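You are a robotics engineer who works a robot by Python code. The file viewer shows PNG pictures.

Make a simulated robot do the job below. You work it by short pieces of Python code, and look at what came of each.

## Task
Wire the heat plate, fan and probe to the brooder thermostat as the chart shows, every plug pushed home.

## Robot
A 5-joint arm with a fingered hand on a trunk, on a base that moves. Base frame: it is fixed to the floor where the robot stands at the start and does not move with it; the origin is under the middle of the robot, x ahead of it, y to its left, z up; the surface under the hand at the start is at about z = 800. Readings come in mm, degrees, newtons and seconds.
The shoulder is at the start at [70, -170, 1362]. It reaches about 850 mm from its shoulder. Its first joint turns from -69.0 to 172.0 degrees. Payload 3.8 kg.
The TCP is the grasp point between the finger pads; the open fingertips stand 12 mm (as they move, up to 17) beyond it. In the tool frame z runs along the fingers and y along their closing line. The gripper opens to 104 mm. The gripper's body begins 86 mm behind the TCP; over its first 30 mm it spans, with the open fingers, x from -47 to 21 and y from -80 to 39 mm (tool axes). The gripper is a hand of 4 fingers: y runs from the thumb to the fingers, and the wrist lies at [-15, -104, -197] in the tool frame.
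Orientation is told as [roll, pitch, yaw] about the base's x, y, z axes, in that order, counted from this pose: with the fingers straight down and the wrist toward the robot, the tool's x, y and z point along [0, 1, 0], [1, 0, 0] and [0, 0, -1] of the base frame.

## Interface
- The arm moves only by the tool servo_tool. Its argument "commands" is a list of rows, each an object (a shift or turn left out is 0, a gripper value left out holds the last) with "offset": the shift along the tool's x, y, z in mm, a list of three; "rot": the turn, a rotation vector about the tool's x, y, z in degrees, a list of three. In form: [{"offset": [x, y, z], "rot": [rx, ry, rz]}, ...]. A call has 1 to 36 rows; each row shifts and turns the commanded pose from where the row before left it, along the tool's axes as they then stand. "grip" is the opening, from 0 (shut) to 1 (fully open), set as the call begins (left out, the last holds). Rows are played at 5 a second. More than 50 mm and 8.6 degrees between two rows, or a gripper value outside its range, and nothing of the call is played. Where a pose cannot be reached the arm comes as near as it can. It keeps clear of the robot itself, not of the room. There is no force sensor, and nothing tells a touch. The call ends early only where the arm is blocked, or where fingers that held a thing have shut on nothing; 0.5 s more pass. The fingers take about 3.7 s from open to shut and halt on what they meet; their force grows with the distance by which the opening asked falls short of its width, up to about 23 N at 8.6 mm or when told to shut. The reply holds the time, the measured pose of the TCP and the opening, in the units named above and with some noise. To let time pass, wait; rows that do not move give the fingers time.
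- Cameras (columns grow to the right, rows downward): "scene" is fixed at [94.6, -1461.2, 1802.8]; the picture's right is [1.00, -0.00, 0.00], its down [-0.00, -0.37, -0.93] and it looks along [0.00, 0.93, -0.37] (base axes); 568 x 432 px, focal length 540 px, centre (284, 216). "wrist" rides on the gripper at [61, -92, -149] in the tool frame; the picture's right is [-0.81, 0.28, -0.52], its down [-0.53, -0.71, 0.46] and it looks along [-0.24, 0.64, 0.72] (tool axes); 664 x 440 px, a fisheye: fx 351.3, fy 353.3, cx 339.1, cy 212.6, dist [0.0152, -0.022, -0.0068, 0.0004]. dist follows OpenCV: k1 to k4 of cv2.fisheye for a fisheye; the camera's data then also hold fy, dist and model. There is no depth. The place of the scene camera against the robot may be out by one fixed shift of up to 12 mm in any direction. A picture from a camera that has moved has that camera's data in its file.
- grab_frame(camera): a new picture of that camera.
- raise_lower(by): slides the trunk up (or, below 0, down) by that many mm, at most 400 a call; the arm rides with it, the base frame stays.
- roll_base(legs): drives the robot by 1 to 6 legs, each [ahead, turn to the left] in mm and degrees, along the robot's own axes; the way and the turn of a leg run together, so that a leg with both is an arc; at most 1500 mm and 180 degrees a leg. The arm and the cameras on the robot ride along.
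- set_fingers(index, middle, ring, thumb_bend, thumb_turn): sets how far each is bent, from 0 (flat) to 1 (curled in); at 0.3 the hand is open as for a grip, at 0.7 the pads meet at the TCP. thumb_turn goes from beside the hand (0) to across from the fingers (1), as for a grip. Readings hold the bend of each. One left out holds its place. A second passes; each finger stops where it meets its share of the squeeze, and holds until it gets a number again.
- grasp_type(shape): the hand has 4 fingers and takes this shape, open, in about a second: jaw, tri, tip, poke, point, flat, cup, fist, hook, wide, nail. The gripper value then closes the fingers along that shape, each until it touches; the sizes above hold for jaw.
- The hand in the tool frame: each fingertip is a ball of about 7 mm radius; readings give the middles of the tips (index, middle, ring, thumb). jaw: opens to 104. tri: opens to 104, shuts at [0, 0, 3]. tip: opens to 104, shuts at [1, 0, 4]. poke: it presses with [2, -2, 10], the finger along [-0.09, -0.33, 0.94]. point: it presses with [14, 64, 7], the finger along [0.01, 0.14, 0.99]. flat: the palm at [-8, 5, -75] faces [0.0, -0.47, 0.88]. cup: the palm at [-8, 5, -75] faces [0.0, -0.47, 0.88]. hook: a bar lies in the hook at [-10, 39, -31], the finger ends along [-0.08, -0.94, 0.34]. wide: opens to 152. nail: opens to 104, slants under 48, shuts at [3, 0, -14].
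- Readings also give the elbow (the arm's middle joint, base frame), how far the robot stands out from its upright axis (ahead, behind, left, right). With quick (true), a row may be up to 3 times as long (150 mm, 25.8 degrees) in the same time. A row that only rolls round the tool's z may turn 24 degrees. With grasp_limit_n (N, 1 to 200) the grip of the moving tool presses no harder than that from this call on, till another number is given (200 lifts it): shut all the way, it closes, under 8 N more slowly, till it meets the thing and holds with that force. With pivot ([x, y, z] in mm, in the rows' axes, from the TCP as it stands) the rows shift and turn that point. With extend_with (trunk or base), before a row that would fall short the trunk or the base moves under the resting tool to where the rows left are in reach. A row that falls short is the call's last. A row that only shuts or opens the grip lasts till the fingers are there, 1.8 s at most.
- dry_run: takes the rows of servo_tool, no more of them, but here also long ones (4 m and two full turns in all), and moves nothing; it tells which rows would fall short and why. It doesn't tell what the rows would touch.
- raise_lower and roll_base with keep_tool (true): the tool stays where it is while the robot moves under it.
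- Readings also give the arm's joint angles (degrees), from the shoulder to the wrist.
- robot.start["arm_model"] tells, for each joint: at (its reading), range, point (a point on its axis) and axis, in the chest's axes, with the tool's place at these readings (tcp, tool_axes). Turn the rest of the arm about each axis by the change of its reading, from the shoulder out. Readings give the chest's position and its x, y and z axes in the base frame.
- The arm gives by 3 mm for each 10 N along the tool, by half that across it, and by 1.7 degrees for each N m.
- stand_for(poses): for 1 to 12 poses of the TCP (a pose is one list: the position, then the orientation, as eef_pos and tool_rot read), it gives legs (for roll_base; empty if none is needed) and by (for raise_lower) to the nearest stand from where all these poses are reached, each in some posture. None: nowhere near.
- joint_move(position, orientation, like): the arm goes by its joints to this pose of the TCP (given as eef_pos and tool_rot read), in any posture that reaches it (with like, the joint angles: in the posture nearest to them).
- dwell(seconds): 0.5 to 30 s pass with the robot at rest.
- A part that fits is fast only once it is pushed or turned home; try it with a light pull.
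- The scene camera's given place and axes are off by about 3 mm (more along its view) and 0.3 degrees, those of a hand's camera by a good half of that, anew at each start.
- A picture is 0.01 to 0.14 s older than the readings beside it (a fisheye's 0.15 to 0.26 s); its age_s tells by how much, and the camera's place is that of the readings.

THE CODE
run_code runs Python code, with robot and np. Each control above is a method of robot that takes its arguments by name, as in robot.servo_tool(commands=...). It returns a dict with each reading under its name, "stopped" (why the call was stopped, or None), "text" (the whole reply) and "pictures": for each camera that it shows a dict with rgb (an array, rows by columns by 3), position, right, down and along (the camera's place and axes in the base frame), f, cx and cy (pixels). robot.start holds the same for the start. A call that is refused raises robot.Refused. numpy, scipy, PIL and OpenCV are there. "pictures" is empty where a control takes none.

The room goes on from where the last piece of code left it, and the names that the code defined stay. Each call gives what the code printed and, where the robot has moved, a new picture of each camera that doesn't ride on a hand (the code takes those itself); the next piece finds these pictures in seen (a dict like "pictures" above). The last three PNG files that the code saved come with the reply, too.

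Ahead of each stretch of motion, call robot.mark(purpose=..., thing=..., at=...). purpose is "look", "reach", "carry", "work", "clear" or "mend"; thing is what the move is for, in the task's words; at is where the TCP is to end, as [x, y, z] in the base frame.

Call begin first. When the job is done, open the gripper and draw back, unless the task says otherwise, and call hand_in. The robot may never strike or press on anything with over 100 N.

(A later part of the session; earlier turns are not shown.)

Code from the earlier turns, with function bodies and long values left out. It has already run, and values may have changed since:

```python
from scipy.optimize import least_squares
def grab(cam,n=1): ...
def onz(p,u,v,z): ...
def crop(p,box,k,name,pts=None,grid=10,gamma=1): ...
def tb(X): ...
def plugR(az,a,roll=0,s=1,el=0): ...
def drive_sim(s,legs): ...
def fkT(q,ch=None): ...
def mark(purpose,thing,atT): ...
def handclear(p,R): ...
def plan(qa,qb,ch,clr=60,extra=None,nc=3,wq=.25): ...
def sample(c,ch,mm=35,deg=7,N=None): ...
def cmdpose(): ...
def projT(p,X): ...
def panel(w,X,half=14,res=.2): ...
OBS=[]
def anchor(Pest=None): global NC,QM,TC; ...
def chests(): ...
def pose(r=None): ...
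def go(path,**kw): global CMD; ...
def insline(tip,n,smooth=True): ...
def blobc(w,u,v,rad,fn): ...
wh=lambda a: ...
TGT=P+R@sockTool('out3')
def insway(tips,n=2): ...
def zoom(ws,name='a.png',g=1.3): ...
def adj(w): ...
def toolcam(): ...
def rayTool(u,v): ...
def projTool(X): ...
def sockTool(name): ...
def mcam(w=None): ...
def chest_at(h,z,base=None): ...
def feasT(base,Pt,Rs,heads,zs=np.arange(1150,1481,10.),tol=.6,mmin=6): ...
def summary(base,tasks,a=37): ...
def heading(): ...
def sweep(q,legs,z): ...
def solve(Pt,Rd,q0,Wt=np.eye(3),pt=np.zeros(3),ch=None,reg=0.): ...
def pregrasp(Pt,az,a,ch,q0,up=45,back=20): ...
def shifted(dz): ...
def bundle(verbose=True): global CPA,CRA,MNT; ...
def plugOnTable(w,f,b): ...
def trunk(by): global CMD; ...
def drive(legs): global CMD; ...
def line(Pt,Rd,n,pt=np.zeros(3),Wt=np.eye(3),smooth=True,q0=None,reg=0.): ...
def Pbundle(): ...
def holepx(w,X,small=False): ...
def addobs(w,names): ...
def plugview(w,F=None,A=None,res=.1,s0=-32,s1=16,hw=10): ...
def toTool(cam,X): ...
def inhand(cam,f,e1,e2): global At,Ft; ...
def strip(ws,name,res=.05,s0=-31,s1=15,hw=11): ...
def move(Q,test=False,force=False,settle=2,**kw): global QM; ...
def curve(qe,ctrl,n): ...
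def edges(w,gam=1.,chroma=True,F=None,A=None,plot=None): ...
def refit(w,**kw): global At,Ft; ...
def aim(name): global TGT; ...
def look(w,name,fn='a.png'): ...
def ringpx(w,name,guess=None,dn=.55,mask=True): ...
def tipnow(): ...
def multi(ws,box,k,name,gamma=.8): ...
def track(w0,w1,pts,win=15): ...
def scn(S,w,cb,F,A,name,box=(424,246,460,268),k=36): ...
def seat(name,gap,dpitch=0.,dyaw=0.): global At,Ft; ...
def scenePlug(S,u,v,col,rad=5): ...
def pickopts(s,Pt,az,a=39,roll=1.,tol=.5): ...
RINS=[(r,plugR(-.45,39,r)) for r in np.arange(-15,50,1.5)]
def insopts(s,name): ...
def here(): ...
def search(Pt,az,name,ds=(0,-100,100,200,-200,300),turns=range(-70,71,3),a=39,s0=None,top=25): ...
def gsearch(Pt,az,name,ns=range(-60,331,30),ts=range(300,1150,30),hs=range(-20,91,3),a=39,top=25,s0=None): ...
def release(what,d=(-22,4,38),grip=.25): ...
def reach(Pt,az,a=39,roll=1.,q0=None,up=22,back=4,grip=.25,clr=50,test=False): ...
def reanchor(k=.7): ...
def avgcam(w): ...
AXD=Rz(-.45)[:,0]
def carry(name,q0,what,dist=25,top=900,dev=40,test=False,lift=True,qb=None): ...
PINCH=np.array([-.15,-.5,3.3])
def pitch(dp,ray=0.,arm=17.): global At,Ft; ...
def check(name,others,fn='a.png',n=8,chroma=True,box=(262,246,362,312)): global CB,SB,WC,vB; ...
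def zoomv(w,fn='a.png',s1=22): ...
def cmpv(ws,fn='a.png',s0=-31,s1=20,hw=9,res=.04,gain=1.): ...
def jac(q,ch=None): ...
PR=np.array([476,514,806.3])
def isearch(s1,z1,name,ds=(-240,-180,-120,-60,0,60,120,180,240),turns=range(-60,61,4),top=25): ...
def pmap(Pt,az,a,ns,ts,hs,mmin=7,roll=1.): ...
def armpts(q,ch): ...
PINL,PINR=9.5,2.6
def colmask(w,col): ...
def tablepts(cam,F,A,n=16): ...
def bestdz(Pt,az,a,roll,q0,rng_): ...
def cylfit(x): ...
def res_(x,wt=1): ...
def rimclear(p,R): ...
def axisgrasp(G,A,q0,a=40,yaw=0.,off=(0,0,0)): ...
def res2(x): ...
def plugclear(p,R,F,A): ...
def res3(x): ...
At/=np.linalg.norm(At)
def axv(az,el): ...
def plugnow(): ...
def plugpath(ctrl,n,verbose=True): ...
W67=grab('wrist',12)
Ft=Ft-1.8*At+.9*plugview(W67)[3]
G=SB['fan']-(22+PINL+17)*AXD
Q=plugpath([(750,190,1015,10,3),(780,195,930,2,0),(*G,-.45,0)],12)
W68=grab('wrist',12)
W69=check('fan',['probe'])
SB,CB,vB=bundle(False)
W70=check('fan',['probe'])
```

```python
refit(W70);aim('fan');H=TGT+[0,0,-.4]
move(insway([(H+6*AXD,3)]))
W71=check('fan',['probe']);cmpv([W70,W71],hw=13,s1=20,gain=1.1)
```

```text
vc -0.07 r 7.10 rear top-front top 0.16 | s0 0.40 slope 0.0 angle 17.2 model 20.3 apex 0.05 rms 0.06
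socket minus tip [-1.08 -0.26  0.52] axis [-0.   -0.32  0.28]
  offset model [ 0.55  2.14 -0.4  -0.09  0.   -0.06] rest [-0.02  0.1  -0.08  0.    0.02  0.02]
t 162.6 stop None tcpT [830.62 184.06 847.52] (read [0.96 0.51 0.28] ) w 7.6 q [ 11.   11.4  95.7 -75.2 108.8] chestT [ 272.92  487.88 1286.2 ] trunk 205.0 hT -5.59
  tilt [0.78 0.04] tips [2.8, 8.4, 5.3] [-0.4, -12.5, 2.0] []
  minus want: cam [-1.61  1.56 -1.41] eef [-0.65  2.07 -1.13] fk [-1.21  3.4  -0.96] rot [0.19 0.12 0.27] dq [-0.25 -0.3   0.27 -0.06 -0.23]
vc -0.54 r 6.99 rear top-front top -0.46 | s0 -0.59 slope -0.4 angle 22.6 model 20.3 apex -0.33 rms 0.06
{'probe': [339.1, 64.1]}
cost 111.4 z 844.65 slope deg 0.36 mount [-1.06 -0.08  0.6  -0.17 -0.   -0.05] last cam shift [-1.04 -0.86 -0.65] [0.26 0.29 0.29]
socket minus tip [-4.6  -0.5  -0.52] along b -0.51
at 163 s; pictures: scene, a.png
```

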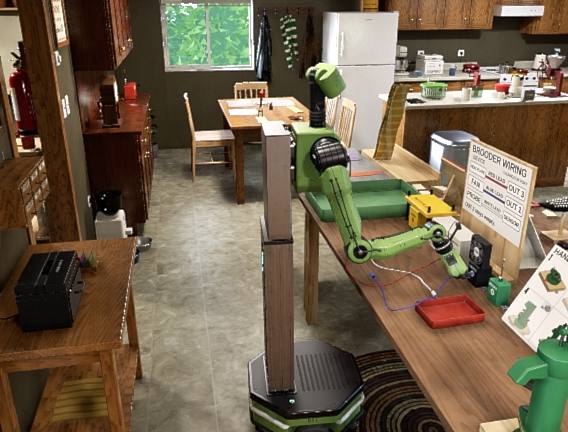

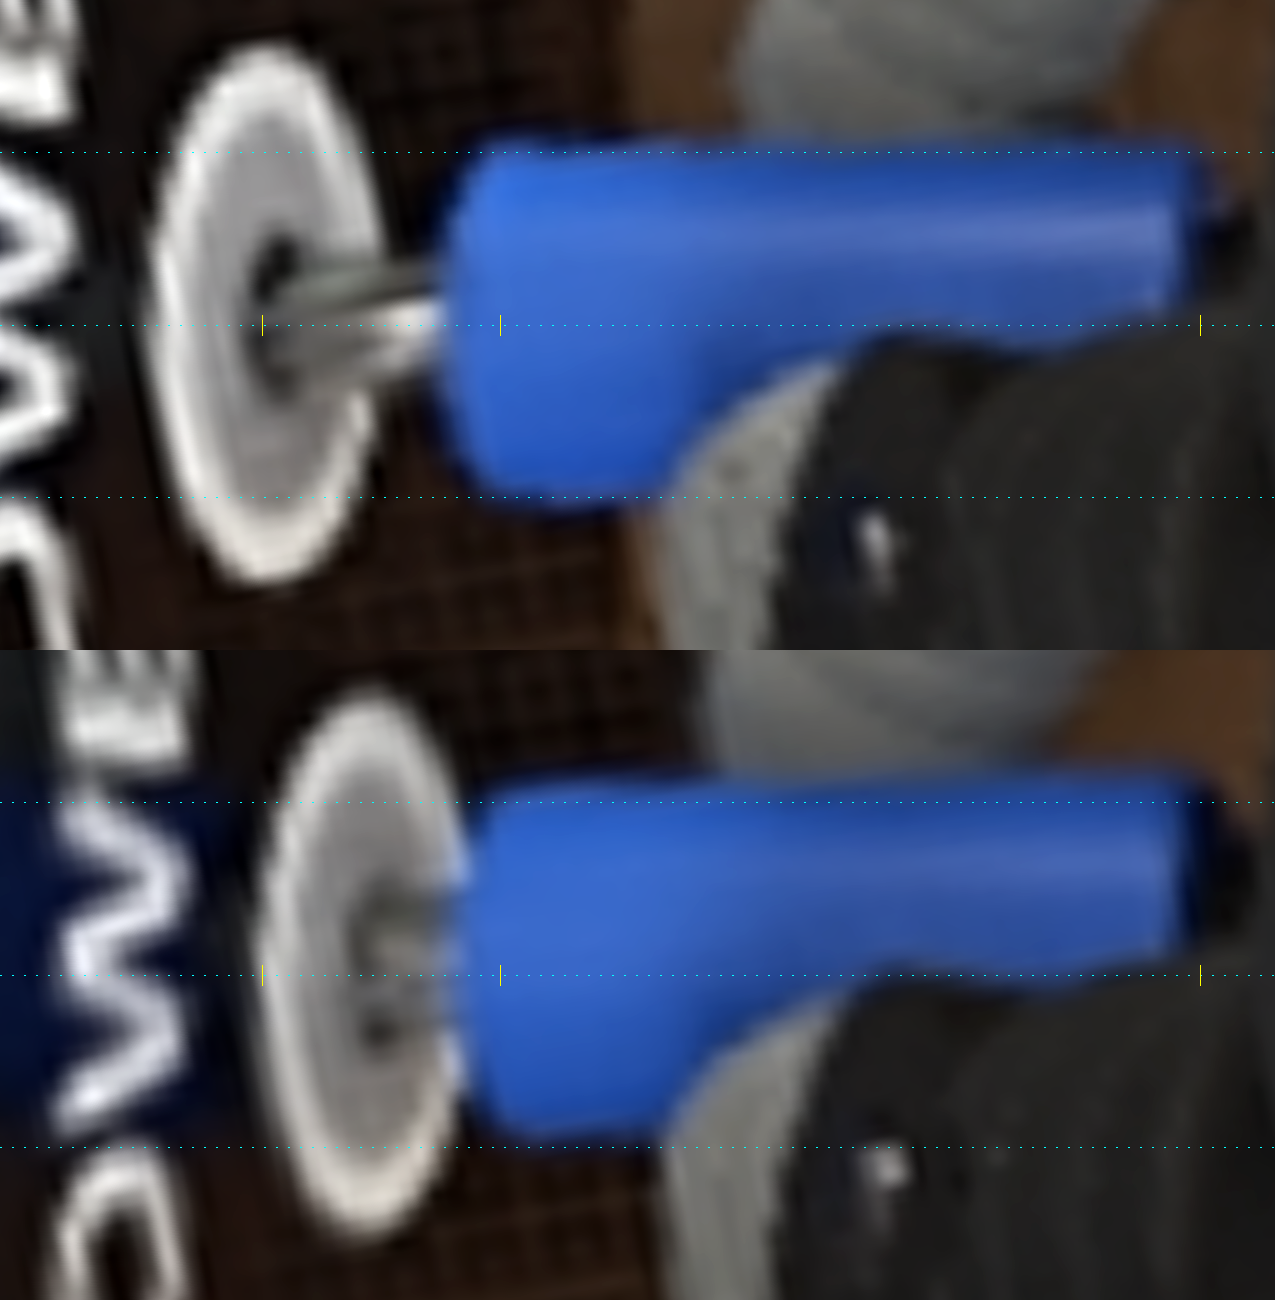

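```python
H=H+[0,.6,-.8]
move(insway([(H+12*AXD,3)]))
W72=grab('wrist',12);edges(W72);cmpv([W71,W72],hw=13,s1=20,gain=1.1)
```

```text
offset model [ 0.56  2.16 -0.4  -0.09  0.   -0.07] rest [-0.02  0.1  -0.08  0.    0.02  0.02]
t 164.2 stop None tcpT [836.31 184.35 846.27] (read [-0.48 -0.02  0.93] ) w 7.6 q [ 11.8  11.2  94.2 -74.5 108.5] chestT [ 272.06  488.67 1283.6 ] trunk 205.0 hT -5.57
  tilt [0.85 0.01] tips [1.7, 8.8, 3.7] [-0.8, -14.1, 1.9] []
  minus want: cam [-1.93  1.3  -1.84] eef [-2.41  1.28 -0.91] fk [-2.16  2.63 -2.37] rot [0.02 0.05 0.38] dq [-0.44 -0.2   0.22  0.19 -0.37]
vc -0.18 r 6.93 rear top-front top 0.63 | s0 -0.65 slope -0.5 angle 33.5 model 20.3 apex 0.76 rms 1.37
at 164 s; pictures: scene, a.png
```

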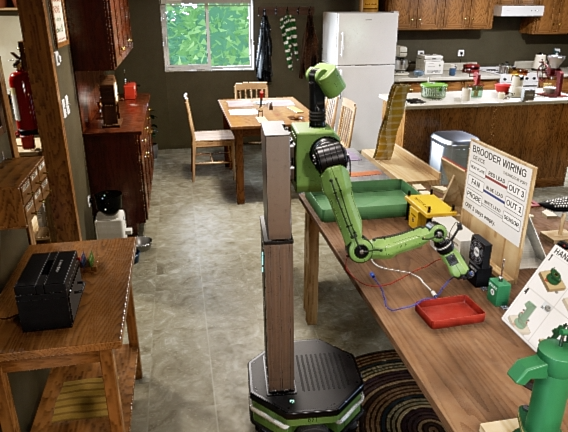

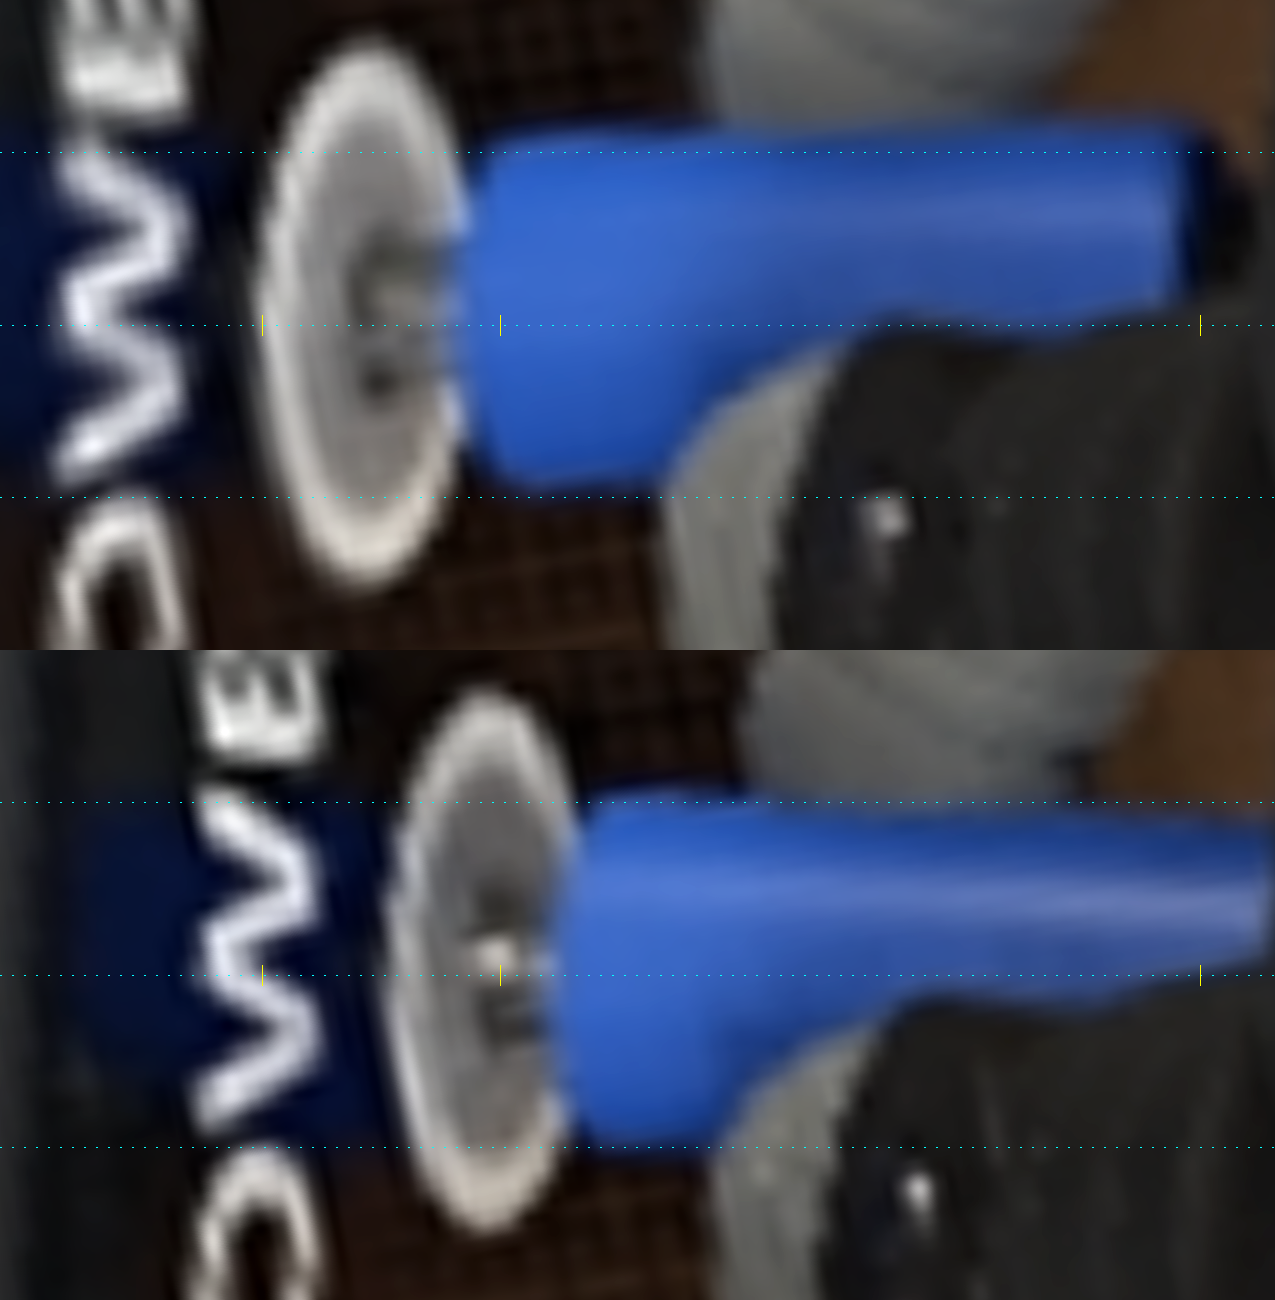

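```python
move([QM,QM]+insway([(H+17*AXD+[0,-.4,0],3)]),grip=0,grasp_limit_n=200)
W73=grab('wrist',12);cmpv([W72,W73],hw=13,s1=14,s0=-37,gain=1.1)
```

```text
offset model [ 0.57  2.16 -0.38 -0.1   0.01 -0.07] rest [-0.02  0.1  -0.08  0.    0.02  0.02]
t 165.7 stop None tcpT [837.36 183.21 846.69] (read [ 1.06  1.31 -0.39] ) w 6.7 q [ 12.4  11.1  93.4 -74.6 108.6] chestT [ 270.74  488.22 1284.5 ] trunk 205.0 hT -5.6
  tilt [0.91 0.02] tips [1.1, 9.6, 4.0] [-1.6, -13.0, 2.2] []
  minus want: cam [-5.88  0.61 -1.4 ] eef [-4.82  1.92 -1.8 ] fk [-4.51  2.66 -2.98] rot [0.09 0.24 0.16] dq [-0.7  -0.16  0.58 -0.22 -0.12]
at 166 s; pictures: scene, a.png
```

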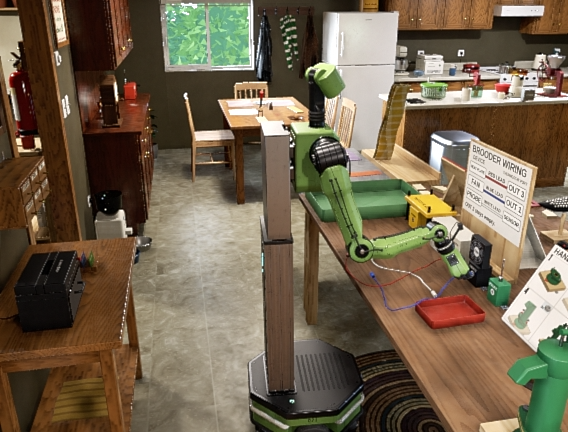

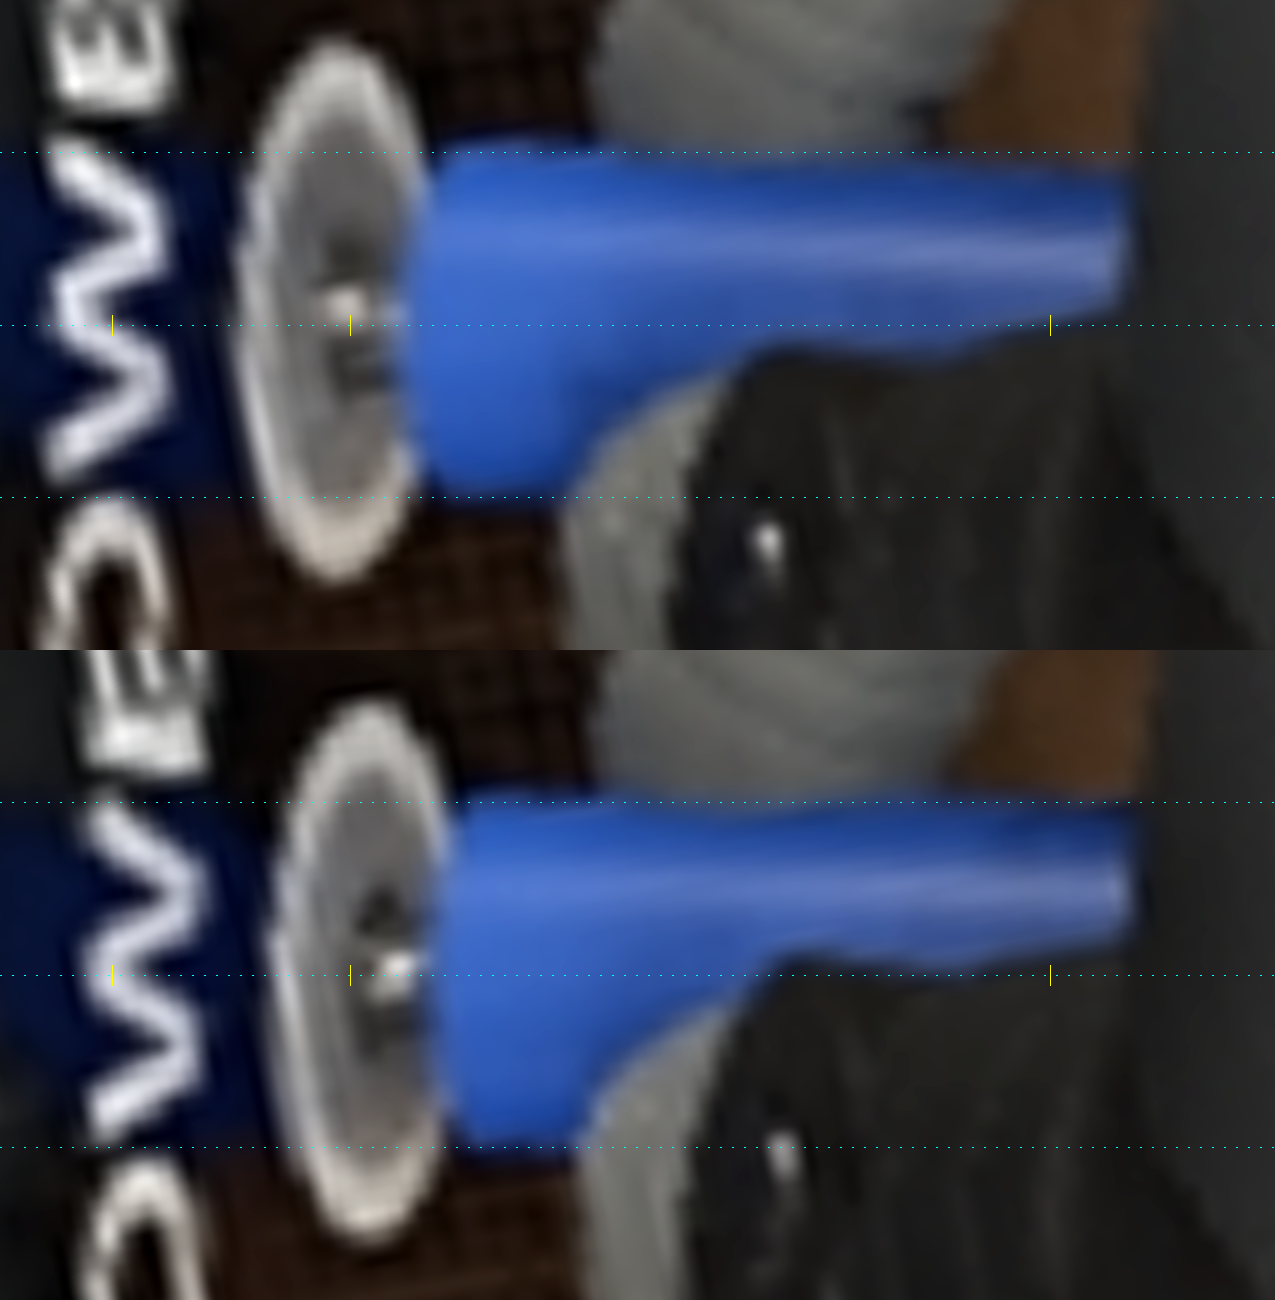

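```python
move(insway([(H+21*AXD+[0,-.4,-.4],3)]),settle=1)
W74=grab('wrist',12);cmpv([W73,W74],hw=13,s1=14,s0=-37,gain=1.1)
```

```text
offset model [ 0.58  2.18 -0.38 -0.1   0.01 -0.07] rest [-0.02  0.1  -0.08  0.    0.02  0.02]
t 166.6 stop None tcpT [841.38 184.47 848.97] (read [ 1.06 -0.24 -1.67] ) w 6.7 q [ 13.   10.9  92.7 -74.4 108.5] chestT [ 270.7   488.02 1284.5 ] trunk 205.0 hT -5.58
  tilt [0.92 0.03] tips [1.1, 9.6, 4.0] [-1.4, -12.8, 2.7] []
  minus want: cam [-5.86  1.9   1.28] eef [-4.8   1.66 -0.39] fk [-4.68  3.47 -1.92] rot [-0.    0.26  0.2 ] dq [-0.77 -0.2   0.88 -0.34 -0.11]
at 167 s; pictures: scene, a.png
```

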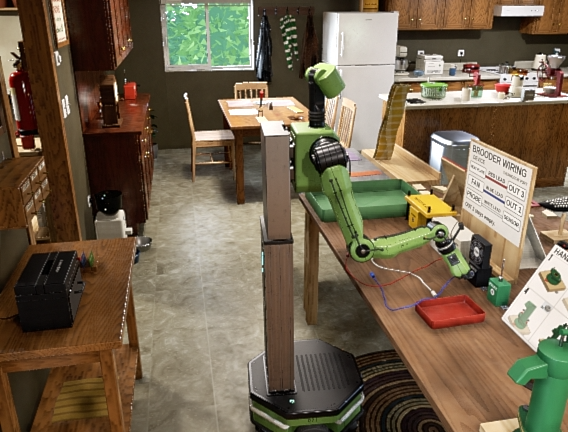

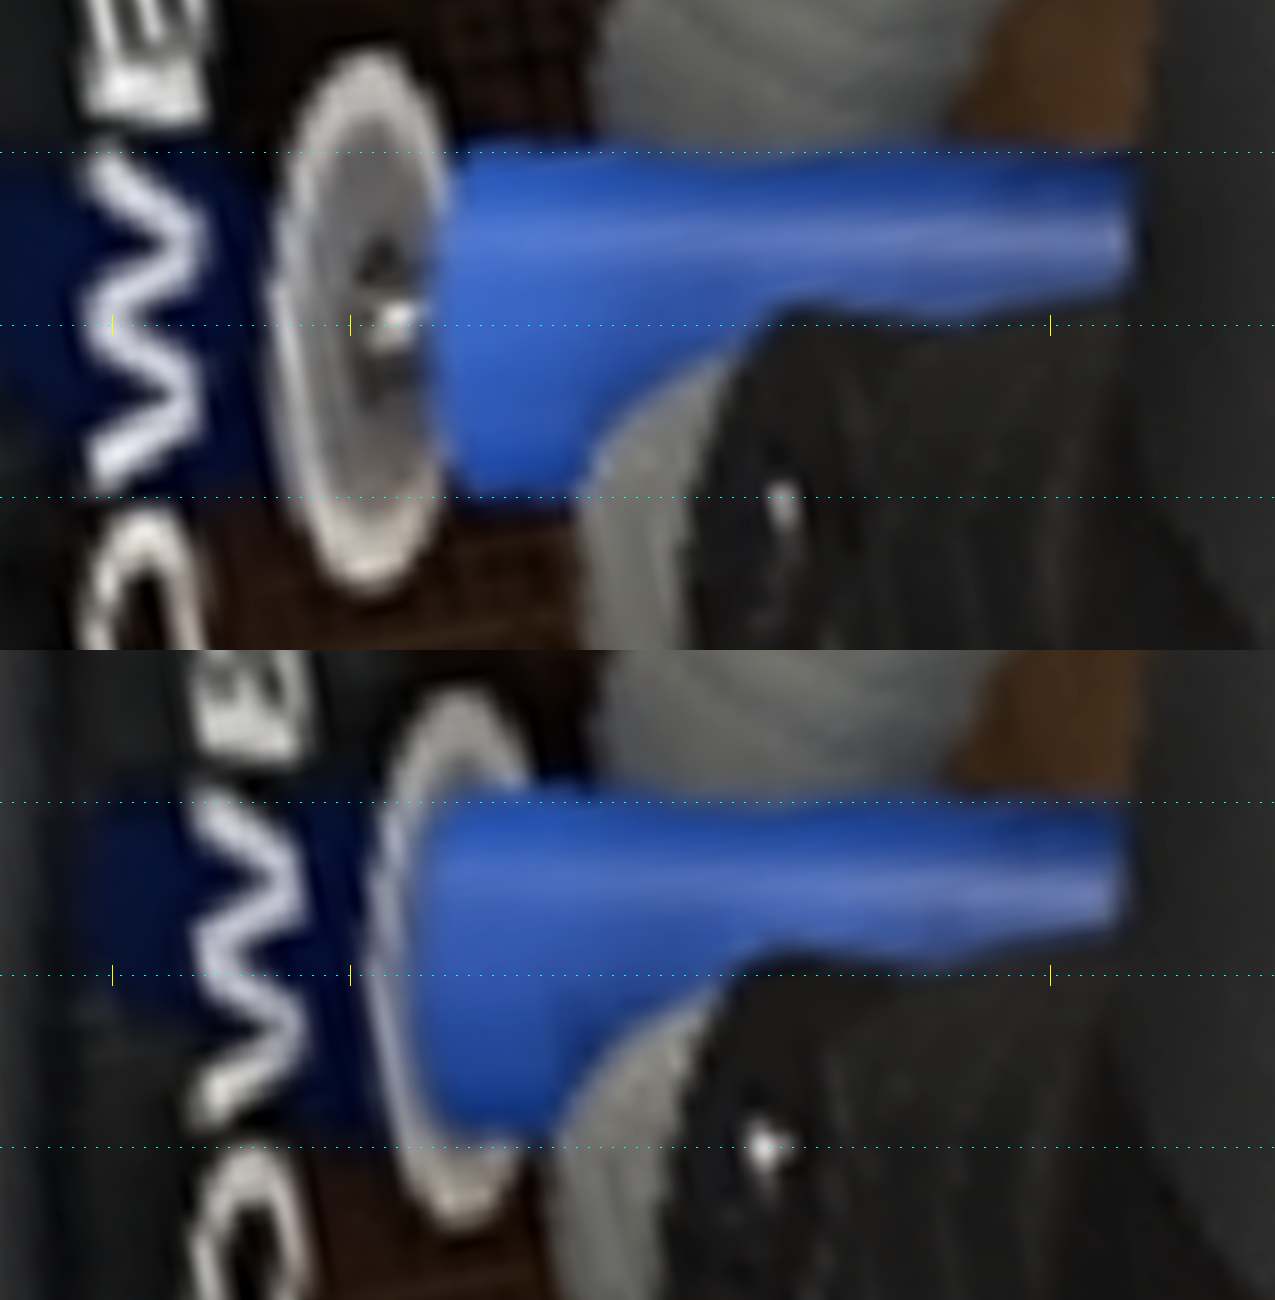

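```python
move(insway([(H+22.5*AXD+[0,-.4,-.4],1),(H+22.5*AXD+[0,-.4,-.4],1),(H+11*AXD+[0,.3,-.4],3)]))
W75=grab('wrist',12);cmpv([W74,W75],hw=13,s1=14,s0=-37,gain=1.1)
S=grab('scene',12);crop(S,(320,200,520,350),6,'c.png')
```

```text
offset model [ 0.59  2.19 -0.38 -0.1   0.01 -0.07] rest [-0.02  0.1  -0.08  0.    0.02  0.02]
t 168.2 stop None tcpT [837.48 184.74 849.4 ] (read [ 1.21  2.17 -1.7 ] ) w 6.7 q [ 11.8  11.1  94.4 -74.4 108.8] chestT [ 273.55  488.47 1284.5 ] trunk 205.0 hT -5.54
  tilt [0.77 0.02] tips [1.1, 9.6, 4.0] [3.4, -13.1, 1.6] []
  minus want: cam [0.25 1.39 1.7 ] eef [ 1.46  3.56 -0.  ] fk [-0.18  3.35 -0.32] rot [ 0.27 -0.25  0.29] dq [-0.25 -0.3   0.24  0.29 -0.11]
at 168 s; pictures: scene, a.png, c.png
```

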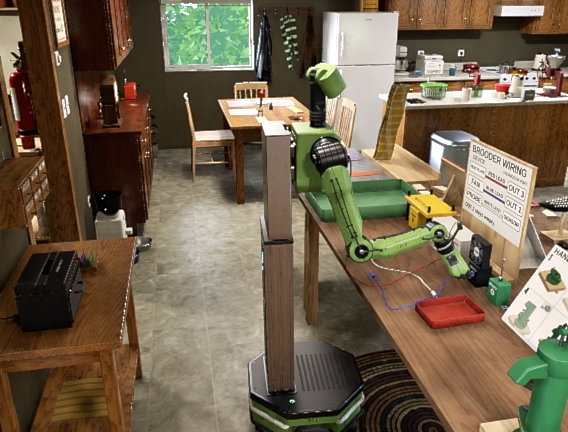

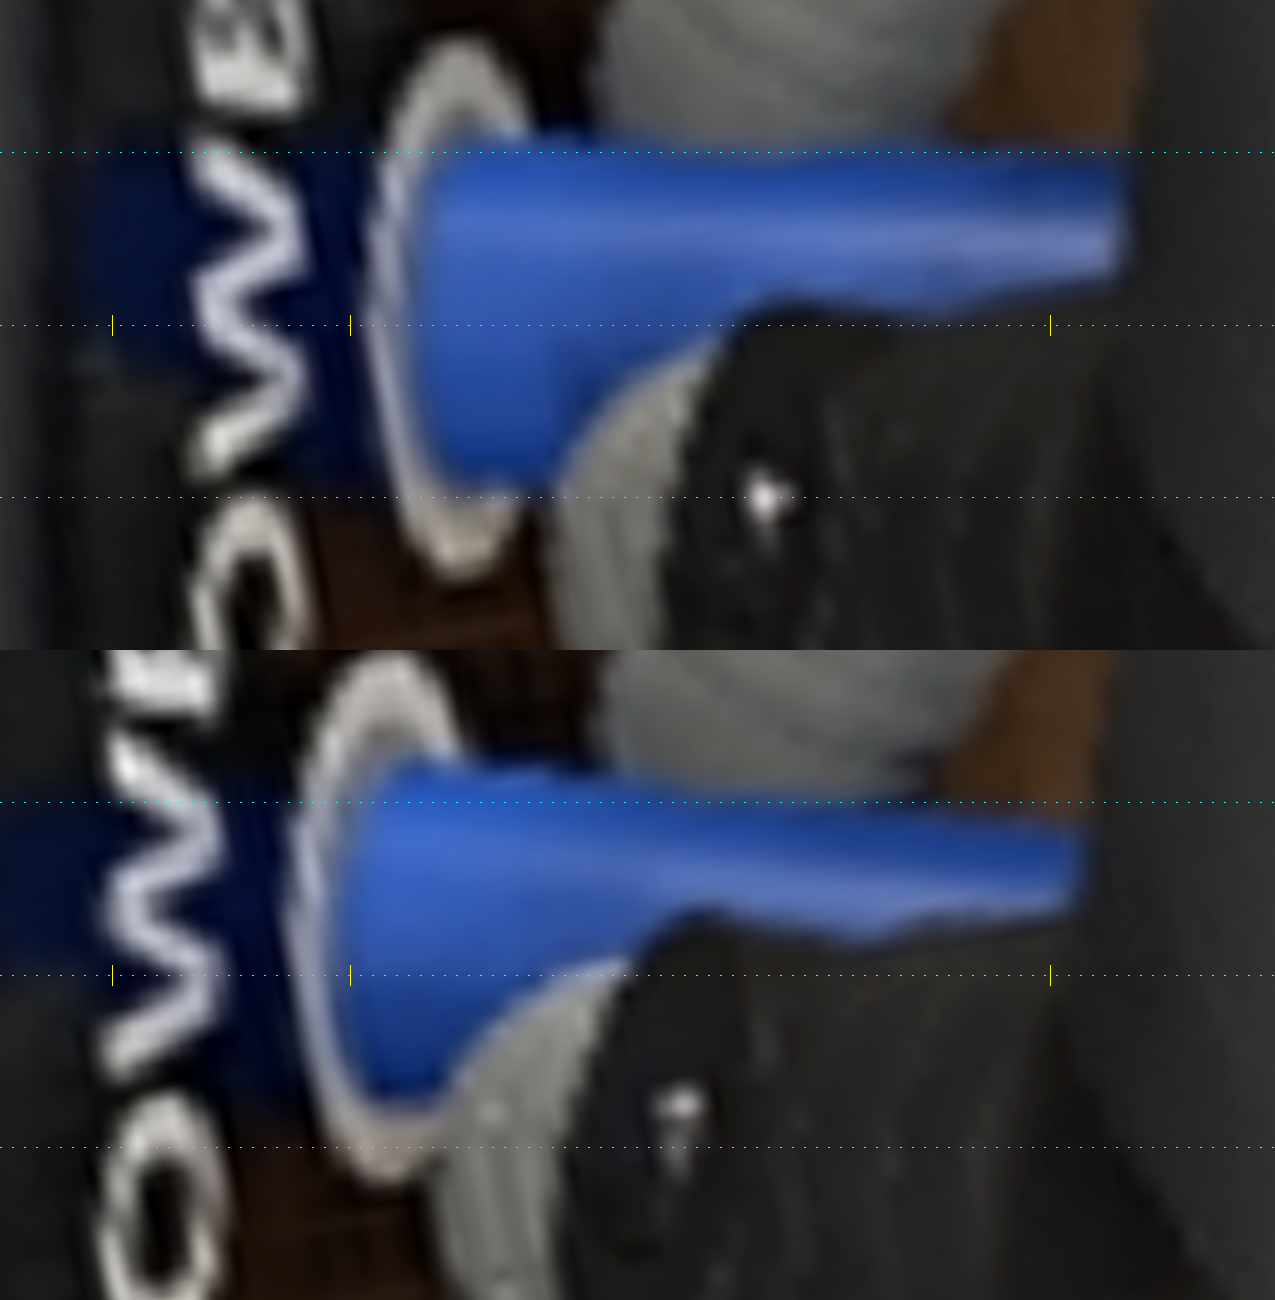

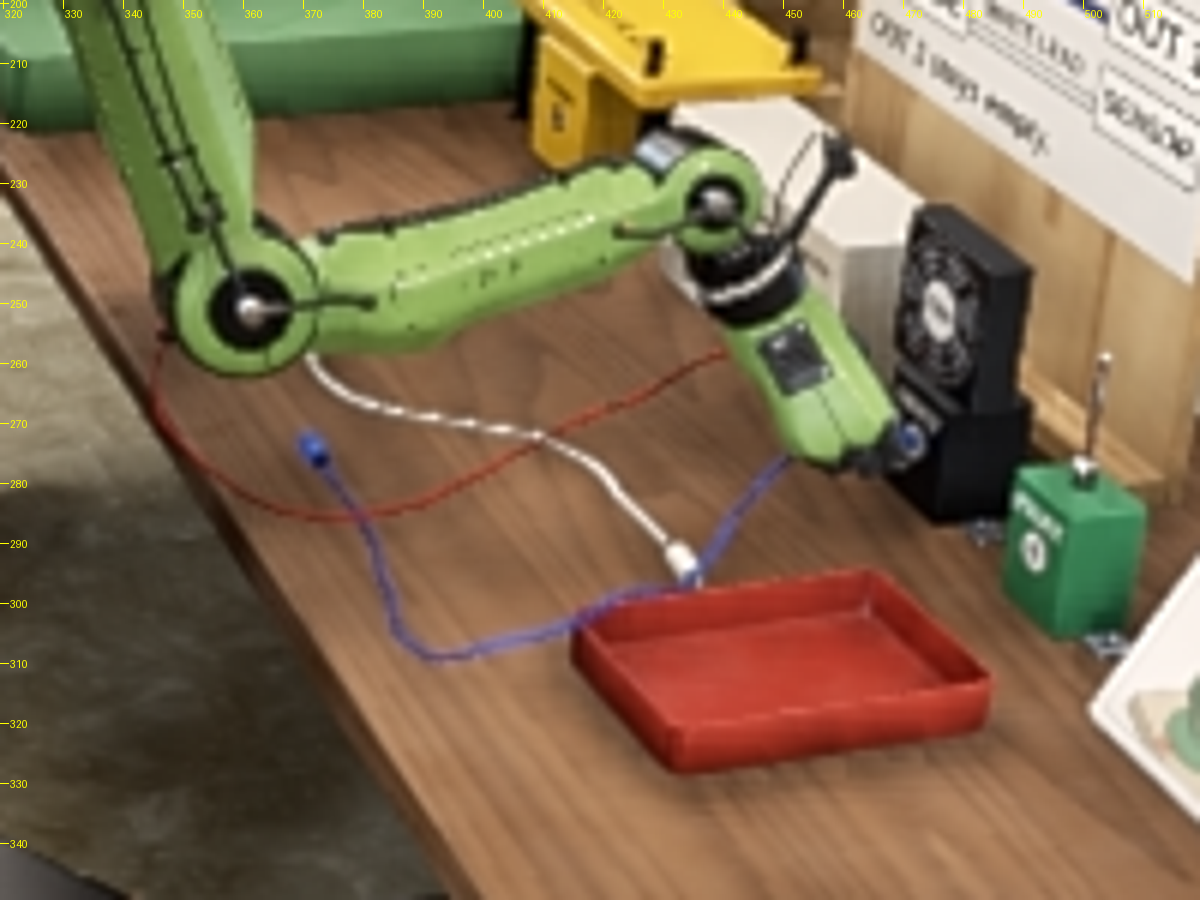

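```python
ZP=807.0;ZS=np.arange(1110,1486,5.)
PBL=tb(onz(S,371.6,273.7,ZP))+[-1,-3,0];print(PBL,[tb(onz(S,u,v,803)).round(0) for u,v in ((375,279),(379,285),(383,295),(386,305))])
PR[2]=ZP;PWR=np.array([679.6,135.5,ZP])
hs=np.arange(-50,61,2.)
def opts(n_,t_,Pt,az,a=40,mmin=8):
    f=feasT([n_,t_],Pt,[(a,plugR(az,a,1.5))],hs,zs=ZS,tol=.5,mmin=mmin);return f[f[:,7]>-60]
def iopts(n_,t_,name):
    f=feasT([n_,t_],SB[name]-[27,0,0],RINS,hs,zs=ZS[::2],tol=.7,mmin=13);return f[(f[:,7]>-60)&(f[:,1]>1215)]
def brief(f): return ' '.join(f'{h:.0f}:{f[f[:,0]==h,1].min():.0f}'+(f'-{f[f[:,0]==h,1].max():.0f}' if np.ptp(f[f[:,0]==h,1])>30 else '') for h in np.unique(f[:,0])[::3])
for n_,t_ in ((100,790),(200,820),(270,830),(310,850),(320,890)):
    print(n_,t_)
    print('  red',brief(opts(n_,t_,PR,60)));print('  heat',brief(iopts(n_,t_,'heat')))
    print('  blue',brief(opts(n_,t_,PBL,86)));print('  out1',brief(iopts(n_,t_,'out1')))
    f=opts(n_,t_,PWR,-94.5,mmin=5);print('  white',f.round(0).astype(int).tolist()[::2])
```

```text
[511.61 319.75 807.  ] [array([513., 286., 803.]), array([512., 238., 803.]), array([499., 165., 803.]), array([484.,  97., 803.])]
100 790
  red 2:1200 8:1285 14:1375 20:1465
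  heat 4:1220-1310 10:1220-1280 16:1220-1370 22:1220-1390 28:1230-1410 34:1220-1420 40:1230-1440 46:1230-1450 52:1220-1450 58:1240-1300
  blue 12:1215 30:1290
  out1 -6:1220 0:1220-1270 6:1230-1300 12:1230-1330 18:1220-1340 24:1220-1370 30:1220-1380 36:1220-1390 42:1220-1380 48:1330-1390
  white []
200 820
  red -16:1145 -2:1290 4:1350 10:1415 16:1485
  heat -2:1390-1430 4:1220-1450 12:1220-1450 18:1220-1470 24:1240-1480 30:1230-1480 36:1230-1480 42:1250-1320
  blue -10:1125 26:1300
  out1 -30:1220-1260 -24:1220-1300 -18:1220-1330 -12:1240-1340 -6:1220-1390 0:1220-1410 6:1220-1410 12:1230-1440 18:1220-1450 24:1220-1460 30:1230-1470 36:1230-1470 42:1460
  white []
270 830
  red -18:1215 -8:1295 -2:1345 4:1400 10:1455
  heat -8:1470 -2:1350-1440 4:1220-1480 10:1280-1480 16:1240-1480 22:1240-1480 28:1220-1480 34:1240-1480
  blue -16:1135
  out1 -34:1290-1350 -28:1220-1360 -22:1220-1410 -16:1220-1430 -10:1230-1450 -4:1220-1460 2:1220-1480 8:1220-1480 14:1230-1480 20:1220-1480 26:1300-1480 32:1440-1480
  white [[16, 1115, 40, 31, 61, 34, -106, 163, 9]]
310 850
  red -24:1215 -12:1300 -6:1345 0:1385 6:1435 12:1480
  heat -12:1470 -6:1310-1480 0:1220-1480 6:1270-1460 12:1220-1480 18:1220-1480 24:1220-1480 30:1230-1480
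  blue -16:1155 14:1280
  out1 -38:1360 -32:1220-1400 -26:1220-1430 -20:1220-1450 -14:1240-1460 -8:1220-1480 -2:1220-1480 4:1220-1480 10:1230-1480 16:1220-1480 22:1300-1480 28:1440-1480
  white [[12, 1150, 40, 28, 58, 34, -101, 164, 8]]
320 890
  red -32:1170 -10:1325 -4:1365 2:1405 8:1445 14:1480
  heat -16:1460 -10:1220-1480 -4:1220-1480 2:1290-1440 8:1220-1480 14:1220-1480 20:1220-1480 26:1230-1480 32:1240-1470
  blue -16:1125 6:1225
  out1 -40:1240-1360 -34:1220-1390 -28:1220-1410 -22:1220-1430 -16:1220-1440 -10:1220-1470 -4:1220-1480 2:1220-1480 8:1230-1480 14:1240-1480 20:1310-1480 26:1430-1480
  white []
at 168 s; pictures: none, as the robot has not moved
```

```python
print('other table',[tb(onz(S,u,v,z)).round(0) for u,v in ((136,238),(130,300),(105,425)) for z in (750,850)])
print('floor things',[tb(onz(S,u,v,0)).round(0) for u,v in ((146,250),(128,238),(150,212),(313,323),(290,260))])
def arcs(s0,s1,n=2,sign=-1,w=4.):
    best=None
    for a1 in (-120,-80,-40,40,80,120):
        def f(x):
            L=x.reshape(n,2);e=drive_sim(s0,L)-s1;return np.r_[e*[1,1,5]*3,np.sqrt(np.hypot(L[:,0],w*L[:,1])+1)]
        x0=np.zeros((n,2));x0[:,0]=sign*150;x0[0,1]=a1;x0[-1,1]=s1[2]-s0[2]-a1
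        s=least_squares(f,x0.ravel())
        if best is None or s.cost<best.cost: best=s
    L=best.x.reshape(n,2).round(1);print(L.tolist(),round(best.cost),drive_sim(s0,L));return L
for n in (2,3): L=arcs(here(),np.array([100,790,10.5]),n)
s_=here()
for d,a in arcs(here(),np.array([100,790,10.5]),2):
    for i in range(5): s_=drive_sim(s_,[(d/5,a/5)]);print(s_.round(0))
print(pickopts([100,790,10.5],PR,60,40).round(0),pickopts([100,790,10.5],PBL,86,40).round(0))
```

```text
other table [array([-421.,  990.,  750.]), array([-400.,  758.,  850.]), array([-414.,  405.,  750.]), array([-394.,  228.,  850.]), array([-440., -249.,  750.]), array([-417., -363.,  850.])]
floor things [array([-494., 2478.,    0.]), array([-646., 2741.,    0.]), array([-486., 3302.,    0.]), array([ 524., 1232.,    0.]), array([ 565., 2087.,    0.])]
[[-296.5, -109.2], [-127.7, 125.3]] 524 [ 99.82 789.79  10.53]
[[-85.5, -62.4], [-297.7, 13.2], [20.4, 65.2]] 415 [100.08 790.02  10.43]
[[-296.5, -109.2], [-127.7, 125.3]] 524 [ 99.82 789.79  10.53]
[233. 505. -27.]
[187. 541. -49.]
[158. 592. -71.]
[149. 651. -93.]
[ 164.  708. -115.]
[169. 733. -90.]
[163. 757. -65.]
[148. 777. -40.]
[125. 789. -15.]
[100. 790.  11.]
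[[  10. 1325.   40.  -40.   43.  102.  -11.   98.   26.]
 [  10. 1330.   40.  -39.   42.  101.  -11.   97.   27.]] []
at 168 s; pictures: none, as the robot has not moved
```

```python
for h in (8,10.5,13):
    ch=chest_at(h,1210,np.array([100,790.]))
    for z in (1170,1190,1210,1230):
        q,_,_,ep,er=solve(PBL,plugR(86,40,1.5),np.array([-45,80,75,40,115.]),pt=PINCH,ch=chest_at(h,z,np.array([100,790.])));print(h,z,q.round(0),er)
P,R=pose()
Q0_=[QM,QM]+[solve(P+d,R,QM,ch=TC,reg=.6)[0] for d in ([-1,1.5,4],[-6,5,15],[-17,8,36])]
qv=solve(PR+[0,0,75],plugR(60,40,1.5),np.array([-40,43,102,-11,98.]),pt=PINCH,ch=chest_at(10.5,1285,np.array([100,790.])),reg=1.)[0];print(qv,fkT(qv,TC)[0])
c=plan(Q0_[-1],qv,TC,clr=70);Q=Q0_+list(sample(c,TC,mm=42))[1:]
print(np.array([[*fkT(q,TC)[0],handclear(*fkT(q,TC)).min()] for q in Q]).round(0).tolist())
mark('clear','blue plug in the fan',fkT(qv,TC)[0])
move(Q,grip=.26,settle=1)
W76=grab('wrist',8);crop(W76,(0,0,664,440),2,'b.png',grid=50)
S=grab('scene',12);crop(S,(320,200,520,350),6,'c.png')
```

```text
8 1170 [-46.  85.  66.  50. 121.] [2.52 0.68 2.43]
8 1190 [-46.  84.  68.  44. 119.] [-0.19 -0.06 -0.19]
8 1210 [-46.  81.  71.  37. 117.] [-3.04 -1.16 -3.13]
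8 1230 [-44.  78.  73.  31. 113.] [-5.74 -3.05 -6.45]
10.5 1170 [-46.  84.  61.  56. 121.] [4.61 1.31 4.46]
10.5 1190 [-47.  82.  63.  51. 120.] [2.06 0.64 2.02]
10.5 1210 [-46.  80.  66.  44. 117.] [-0.65 -0.23 -0.65]
10.5 1230 [-46.  77.  68.  38. 114.] [-3.38 -1.54 -3.61]
13 1170 [-47.  82.  56.  62. 121.] [6.41 1.88 6.21]
13 1190 [-47.  80.  58.  56. 120.] [3.98 1.26 3.89]
13 1210 [-47.  78.  61.  50. 118.] [1.4 0.5 1.4]
13 1230 [-46.  76.  63.  44. 115.] [-1.25 -0.53 -1.3 ]
[-46.94  70.96  94.81  31.25 116.97] [574.44 115.77 882.78]
[[837.0, 183.0, 848.0, 5.0], [837.0, 183.0, 848.0, 5.0], [836.0, 185.0, 852.0, 6.0], [831.0, 188.0, 863.0, 11.0], [820.0, 191.0, 884.0, 22.0], [808.0, 190.0, 896.0, 34.0], [795.0, 187.0, 910.0, 47.0], [781.0, 183.0, 922.0, 60.0], [768.0, 178.0, 931.0, 73.0], [757.0, 170.0, 935.0, 84.0], [748.0, 161.0, 935.0, 80.0], [738.0, 151.0, 933.0, 73.0], [726.0, 145.0, 932.0, 70.0], [710.0, 144.0, 931.0, 70.0], [689.0, 149.0, 930.0, 72.0], [661.0, 157.0, 927.0, 72.0], [626.0, 159.0, 917.0, 65.0], [595.0, 144.0, 900.0, 44.0], [580.0, 126.0, 888.0, 28.0], [574.0, 116.0, 883.0, 22.0]]
  offset model [ 0.56  2.15 -0.38 -0.09  0.01 -0.07] rest [-0.02  0.1  -0.08  0.    0.02  0.02]
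t 172.7 stop None tcpT [670.77 156.21 926.34] (read [-0.2   0.84  0.76] ) w 28.6 q [-32.1  54.3 104.2  14.  114.5] chestT [ 273.47  487.57 1285.7 ] trunk 205.0 hT -5.57
  tilt [ 0.8 -0. ] tips [-0.8, 20.7, 4.7] [0.2, -21.1, 3.1] ["out of reach, approached as far as the arm can: row 16 (row 16: the arm can't take that pose from this posture; short by 9.0 mm and 3.0 degrees)"]
  minus want: cam [96.33 40.44 43.56] eef [96.14 41.28 44.32] fk [95.53 41.49 43.88] rot [  5.37 -12.81 -15.12] dq [ 14.84 -16.66   9.39 -17.25  -2.47]
at 173 s; pictures: scene, b.png, c.png
```

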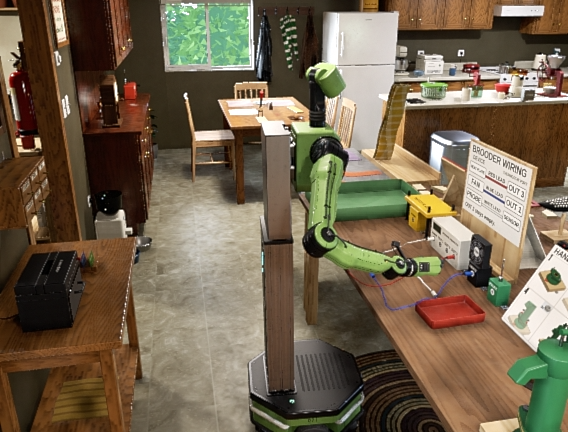

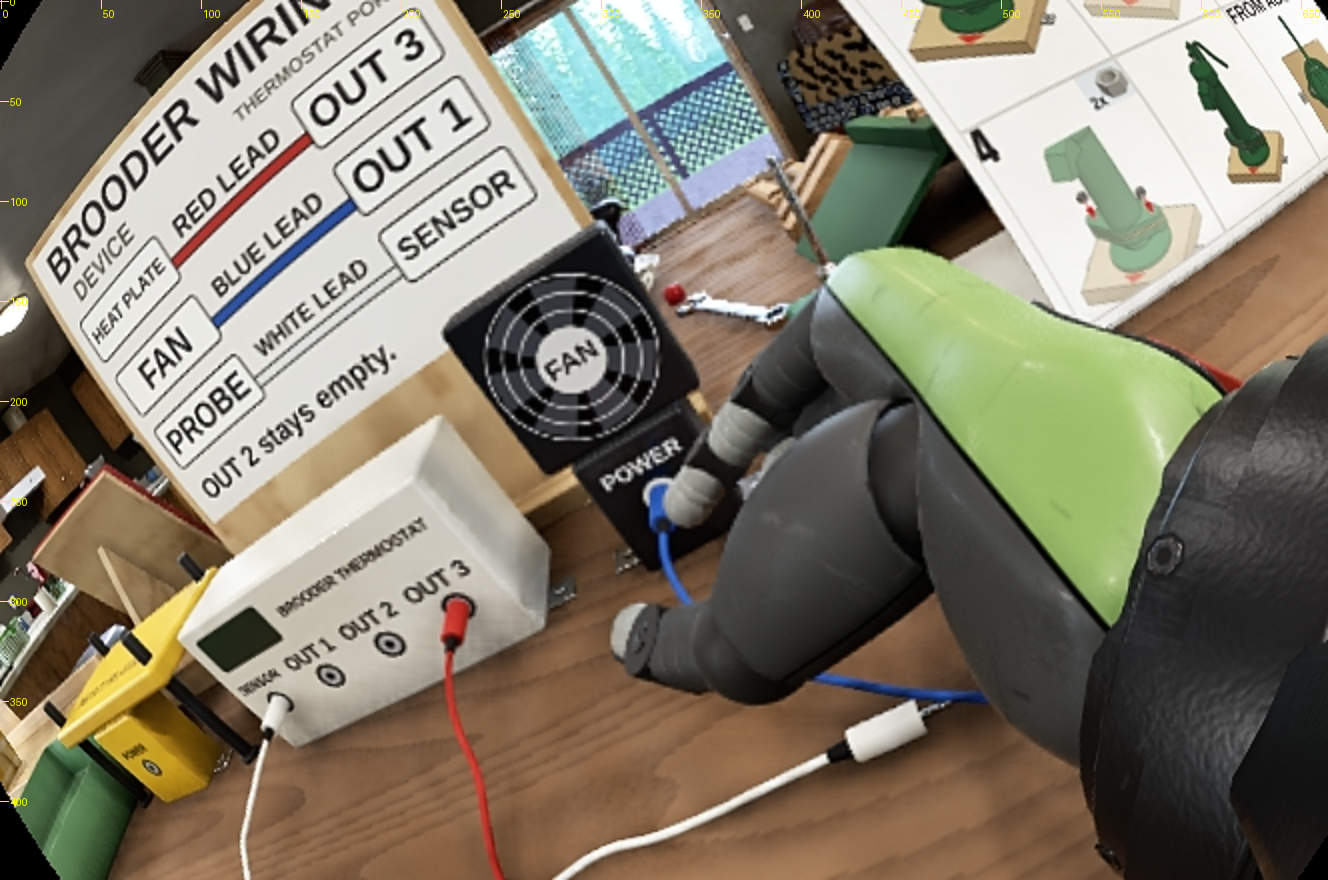

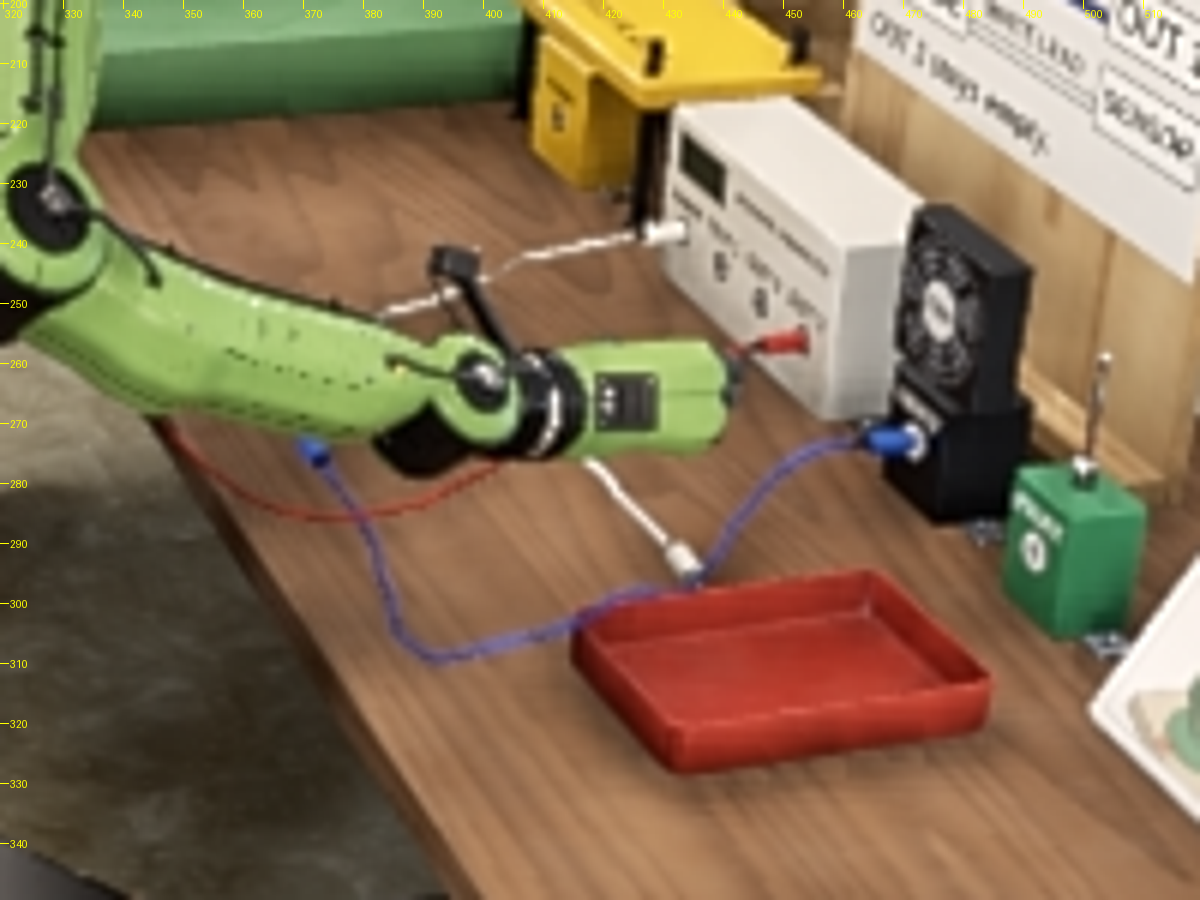

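```python
CMD=cmdpose();anchor()
legs=[(-85.5,-62.4),(-297.7,13.2),(20.4,64.5)]
print(sweep(QM,legs,1285)[:,3].min(),armpts(QM,TC).round(0))
mark('reach','red lead plug (free end)',PR+[0,0,5])
drive(legs);print(here())
W77=grab('wrist',8);u=projT(adj(W77),np.array([PR,PBL]));print(u);crop(W77,(0,0,664,440),2,'a.png',grid=50,pts=u)
print(pickopts(here(),PR,60,40).round(0))
```

```text
64.0 [[ 333.  383. 1286.]
 [ 326.  314. 1286.]
 [ 222.   47. 1101.]
 [ 477.   55.  975.]
 [ 528.   71.  962.]]
t 180.1 stop None tcpT [562.61 564.15 917.12] (read [ 0.95 -0.32  1.38] ) w 28.6 q [-32.2  53.5 104.4  14.4 113.6] chestT [ 104.29  784.36 1281.5 ] trunk 205.0 hT 8.88
  base [ 102.2   783.39 1281.57] tilt [-0.02  0.01]
[102.2  783.39   8.88]
[[500.86 480.56]
 [737.21 294.39]]
[[   9. 1300.   40.  -41.   46.  108.  -16.  100.   25.]
 [   9. 1305.   40.  -40.   45.  107.  -15.   99.   26.]]
at 180 s; pictures: scene, a.png
```

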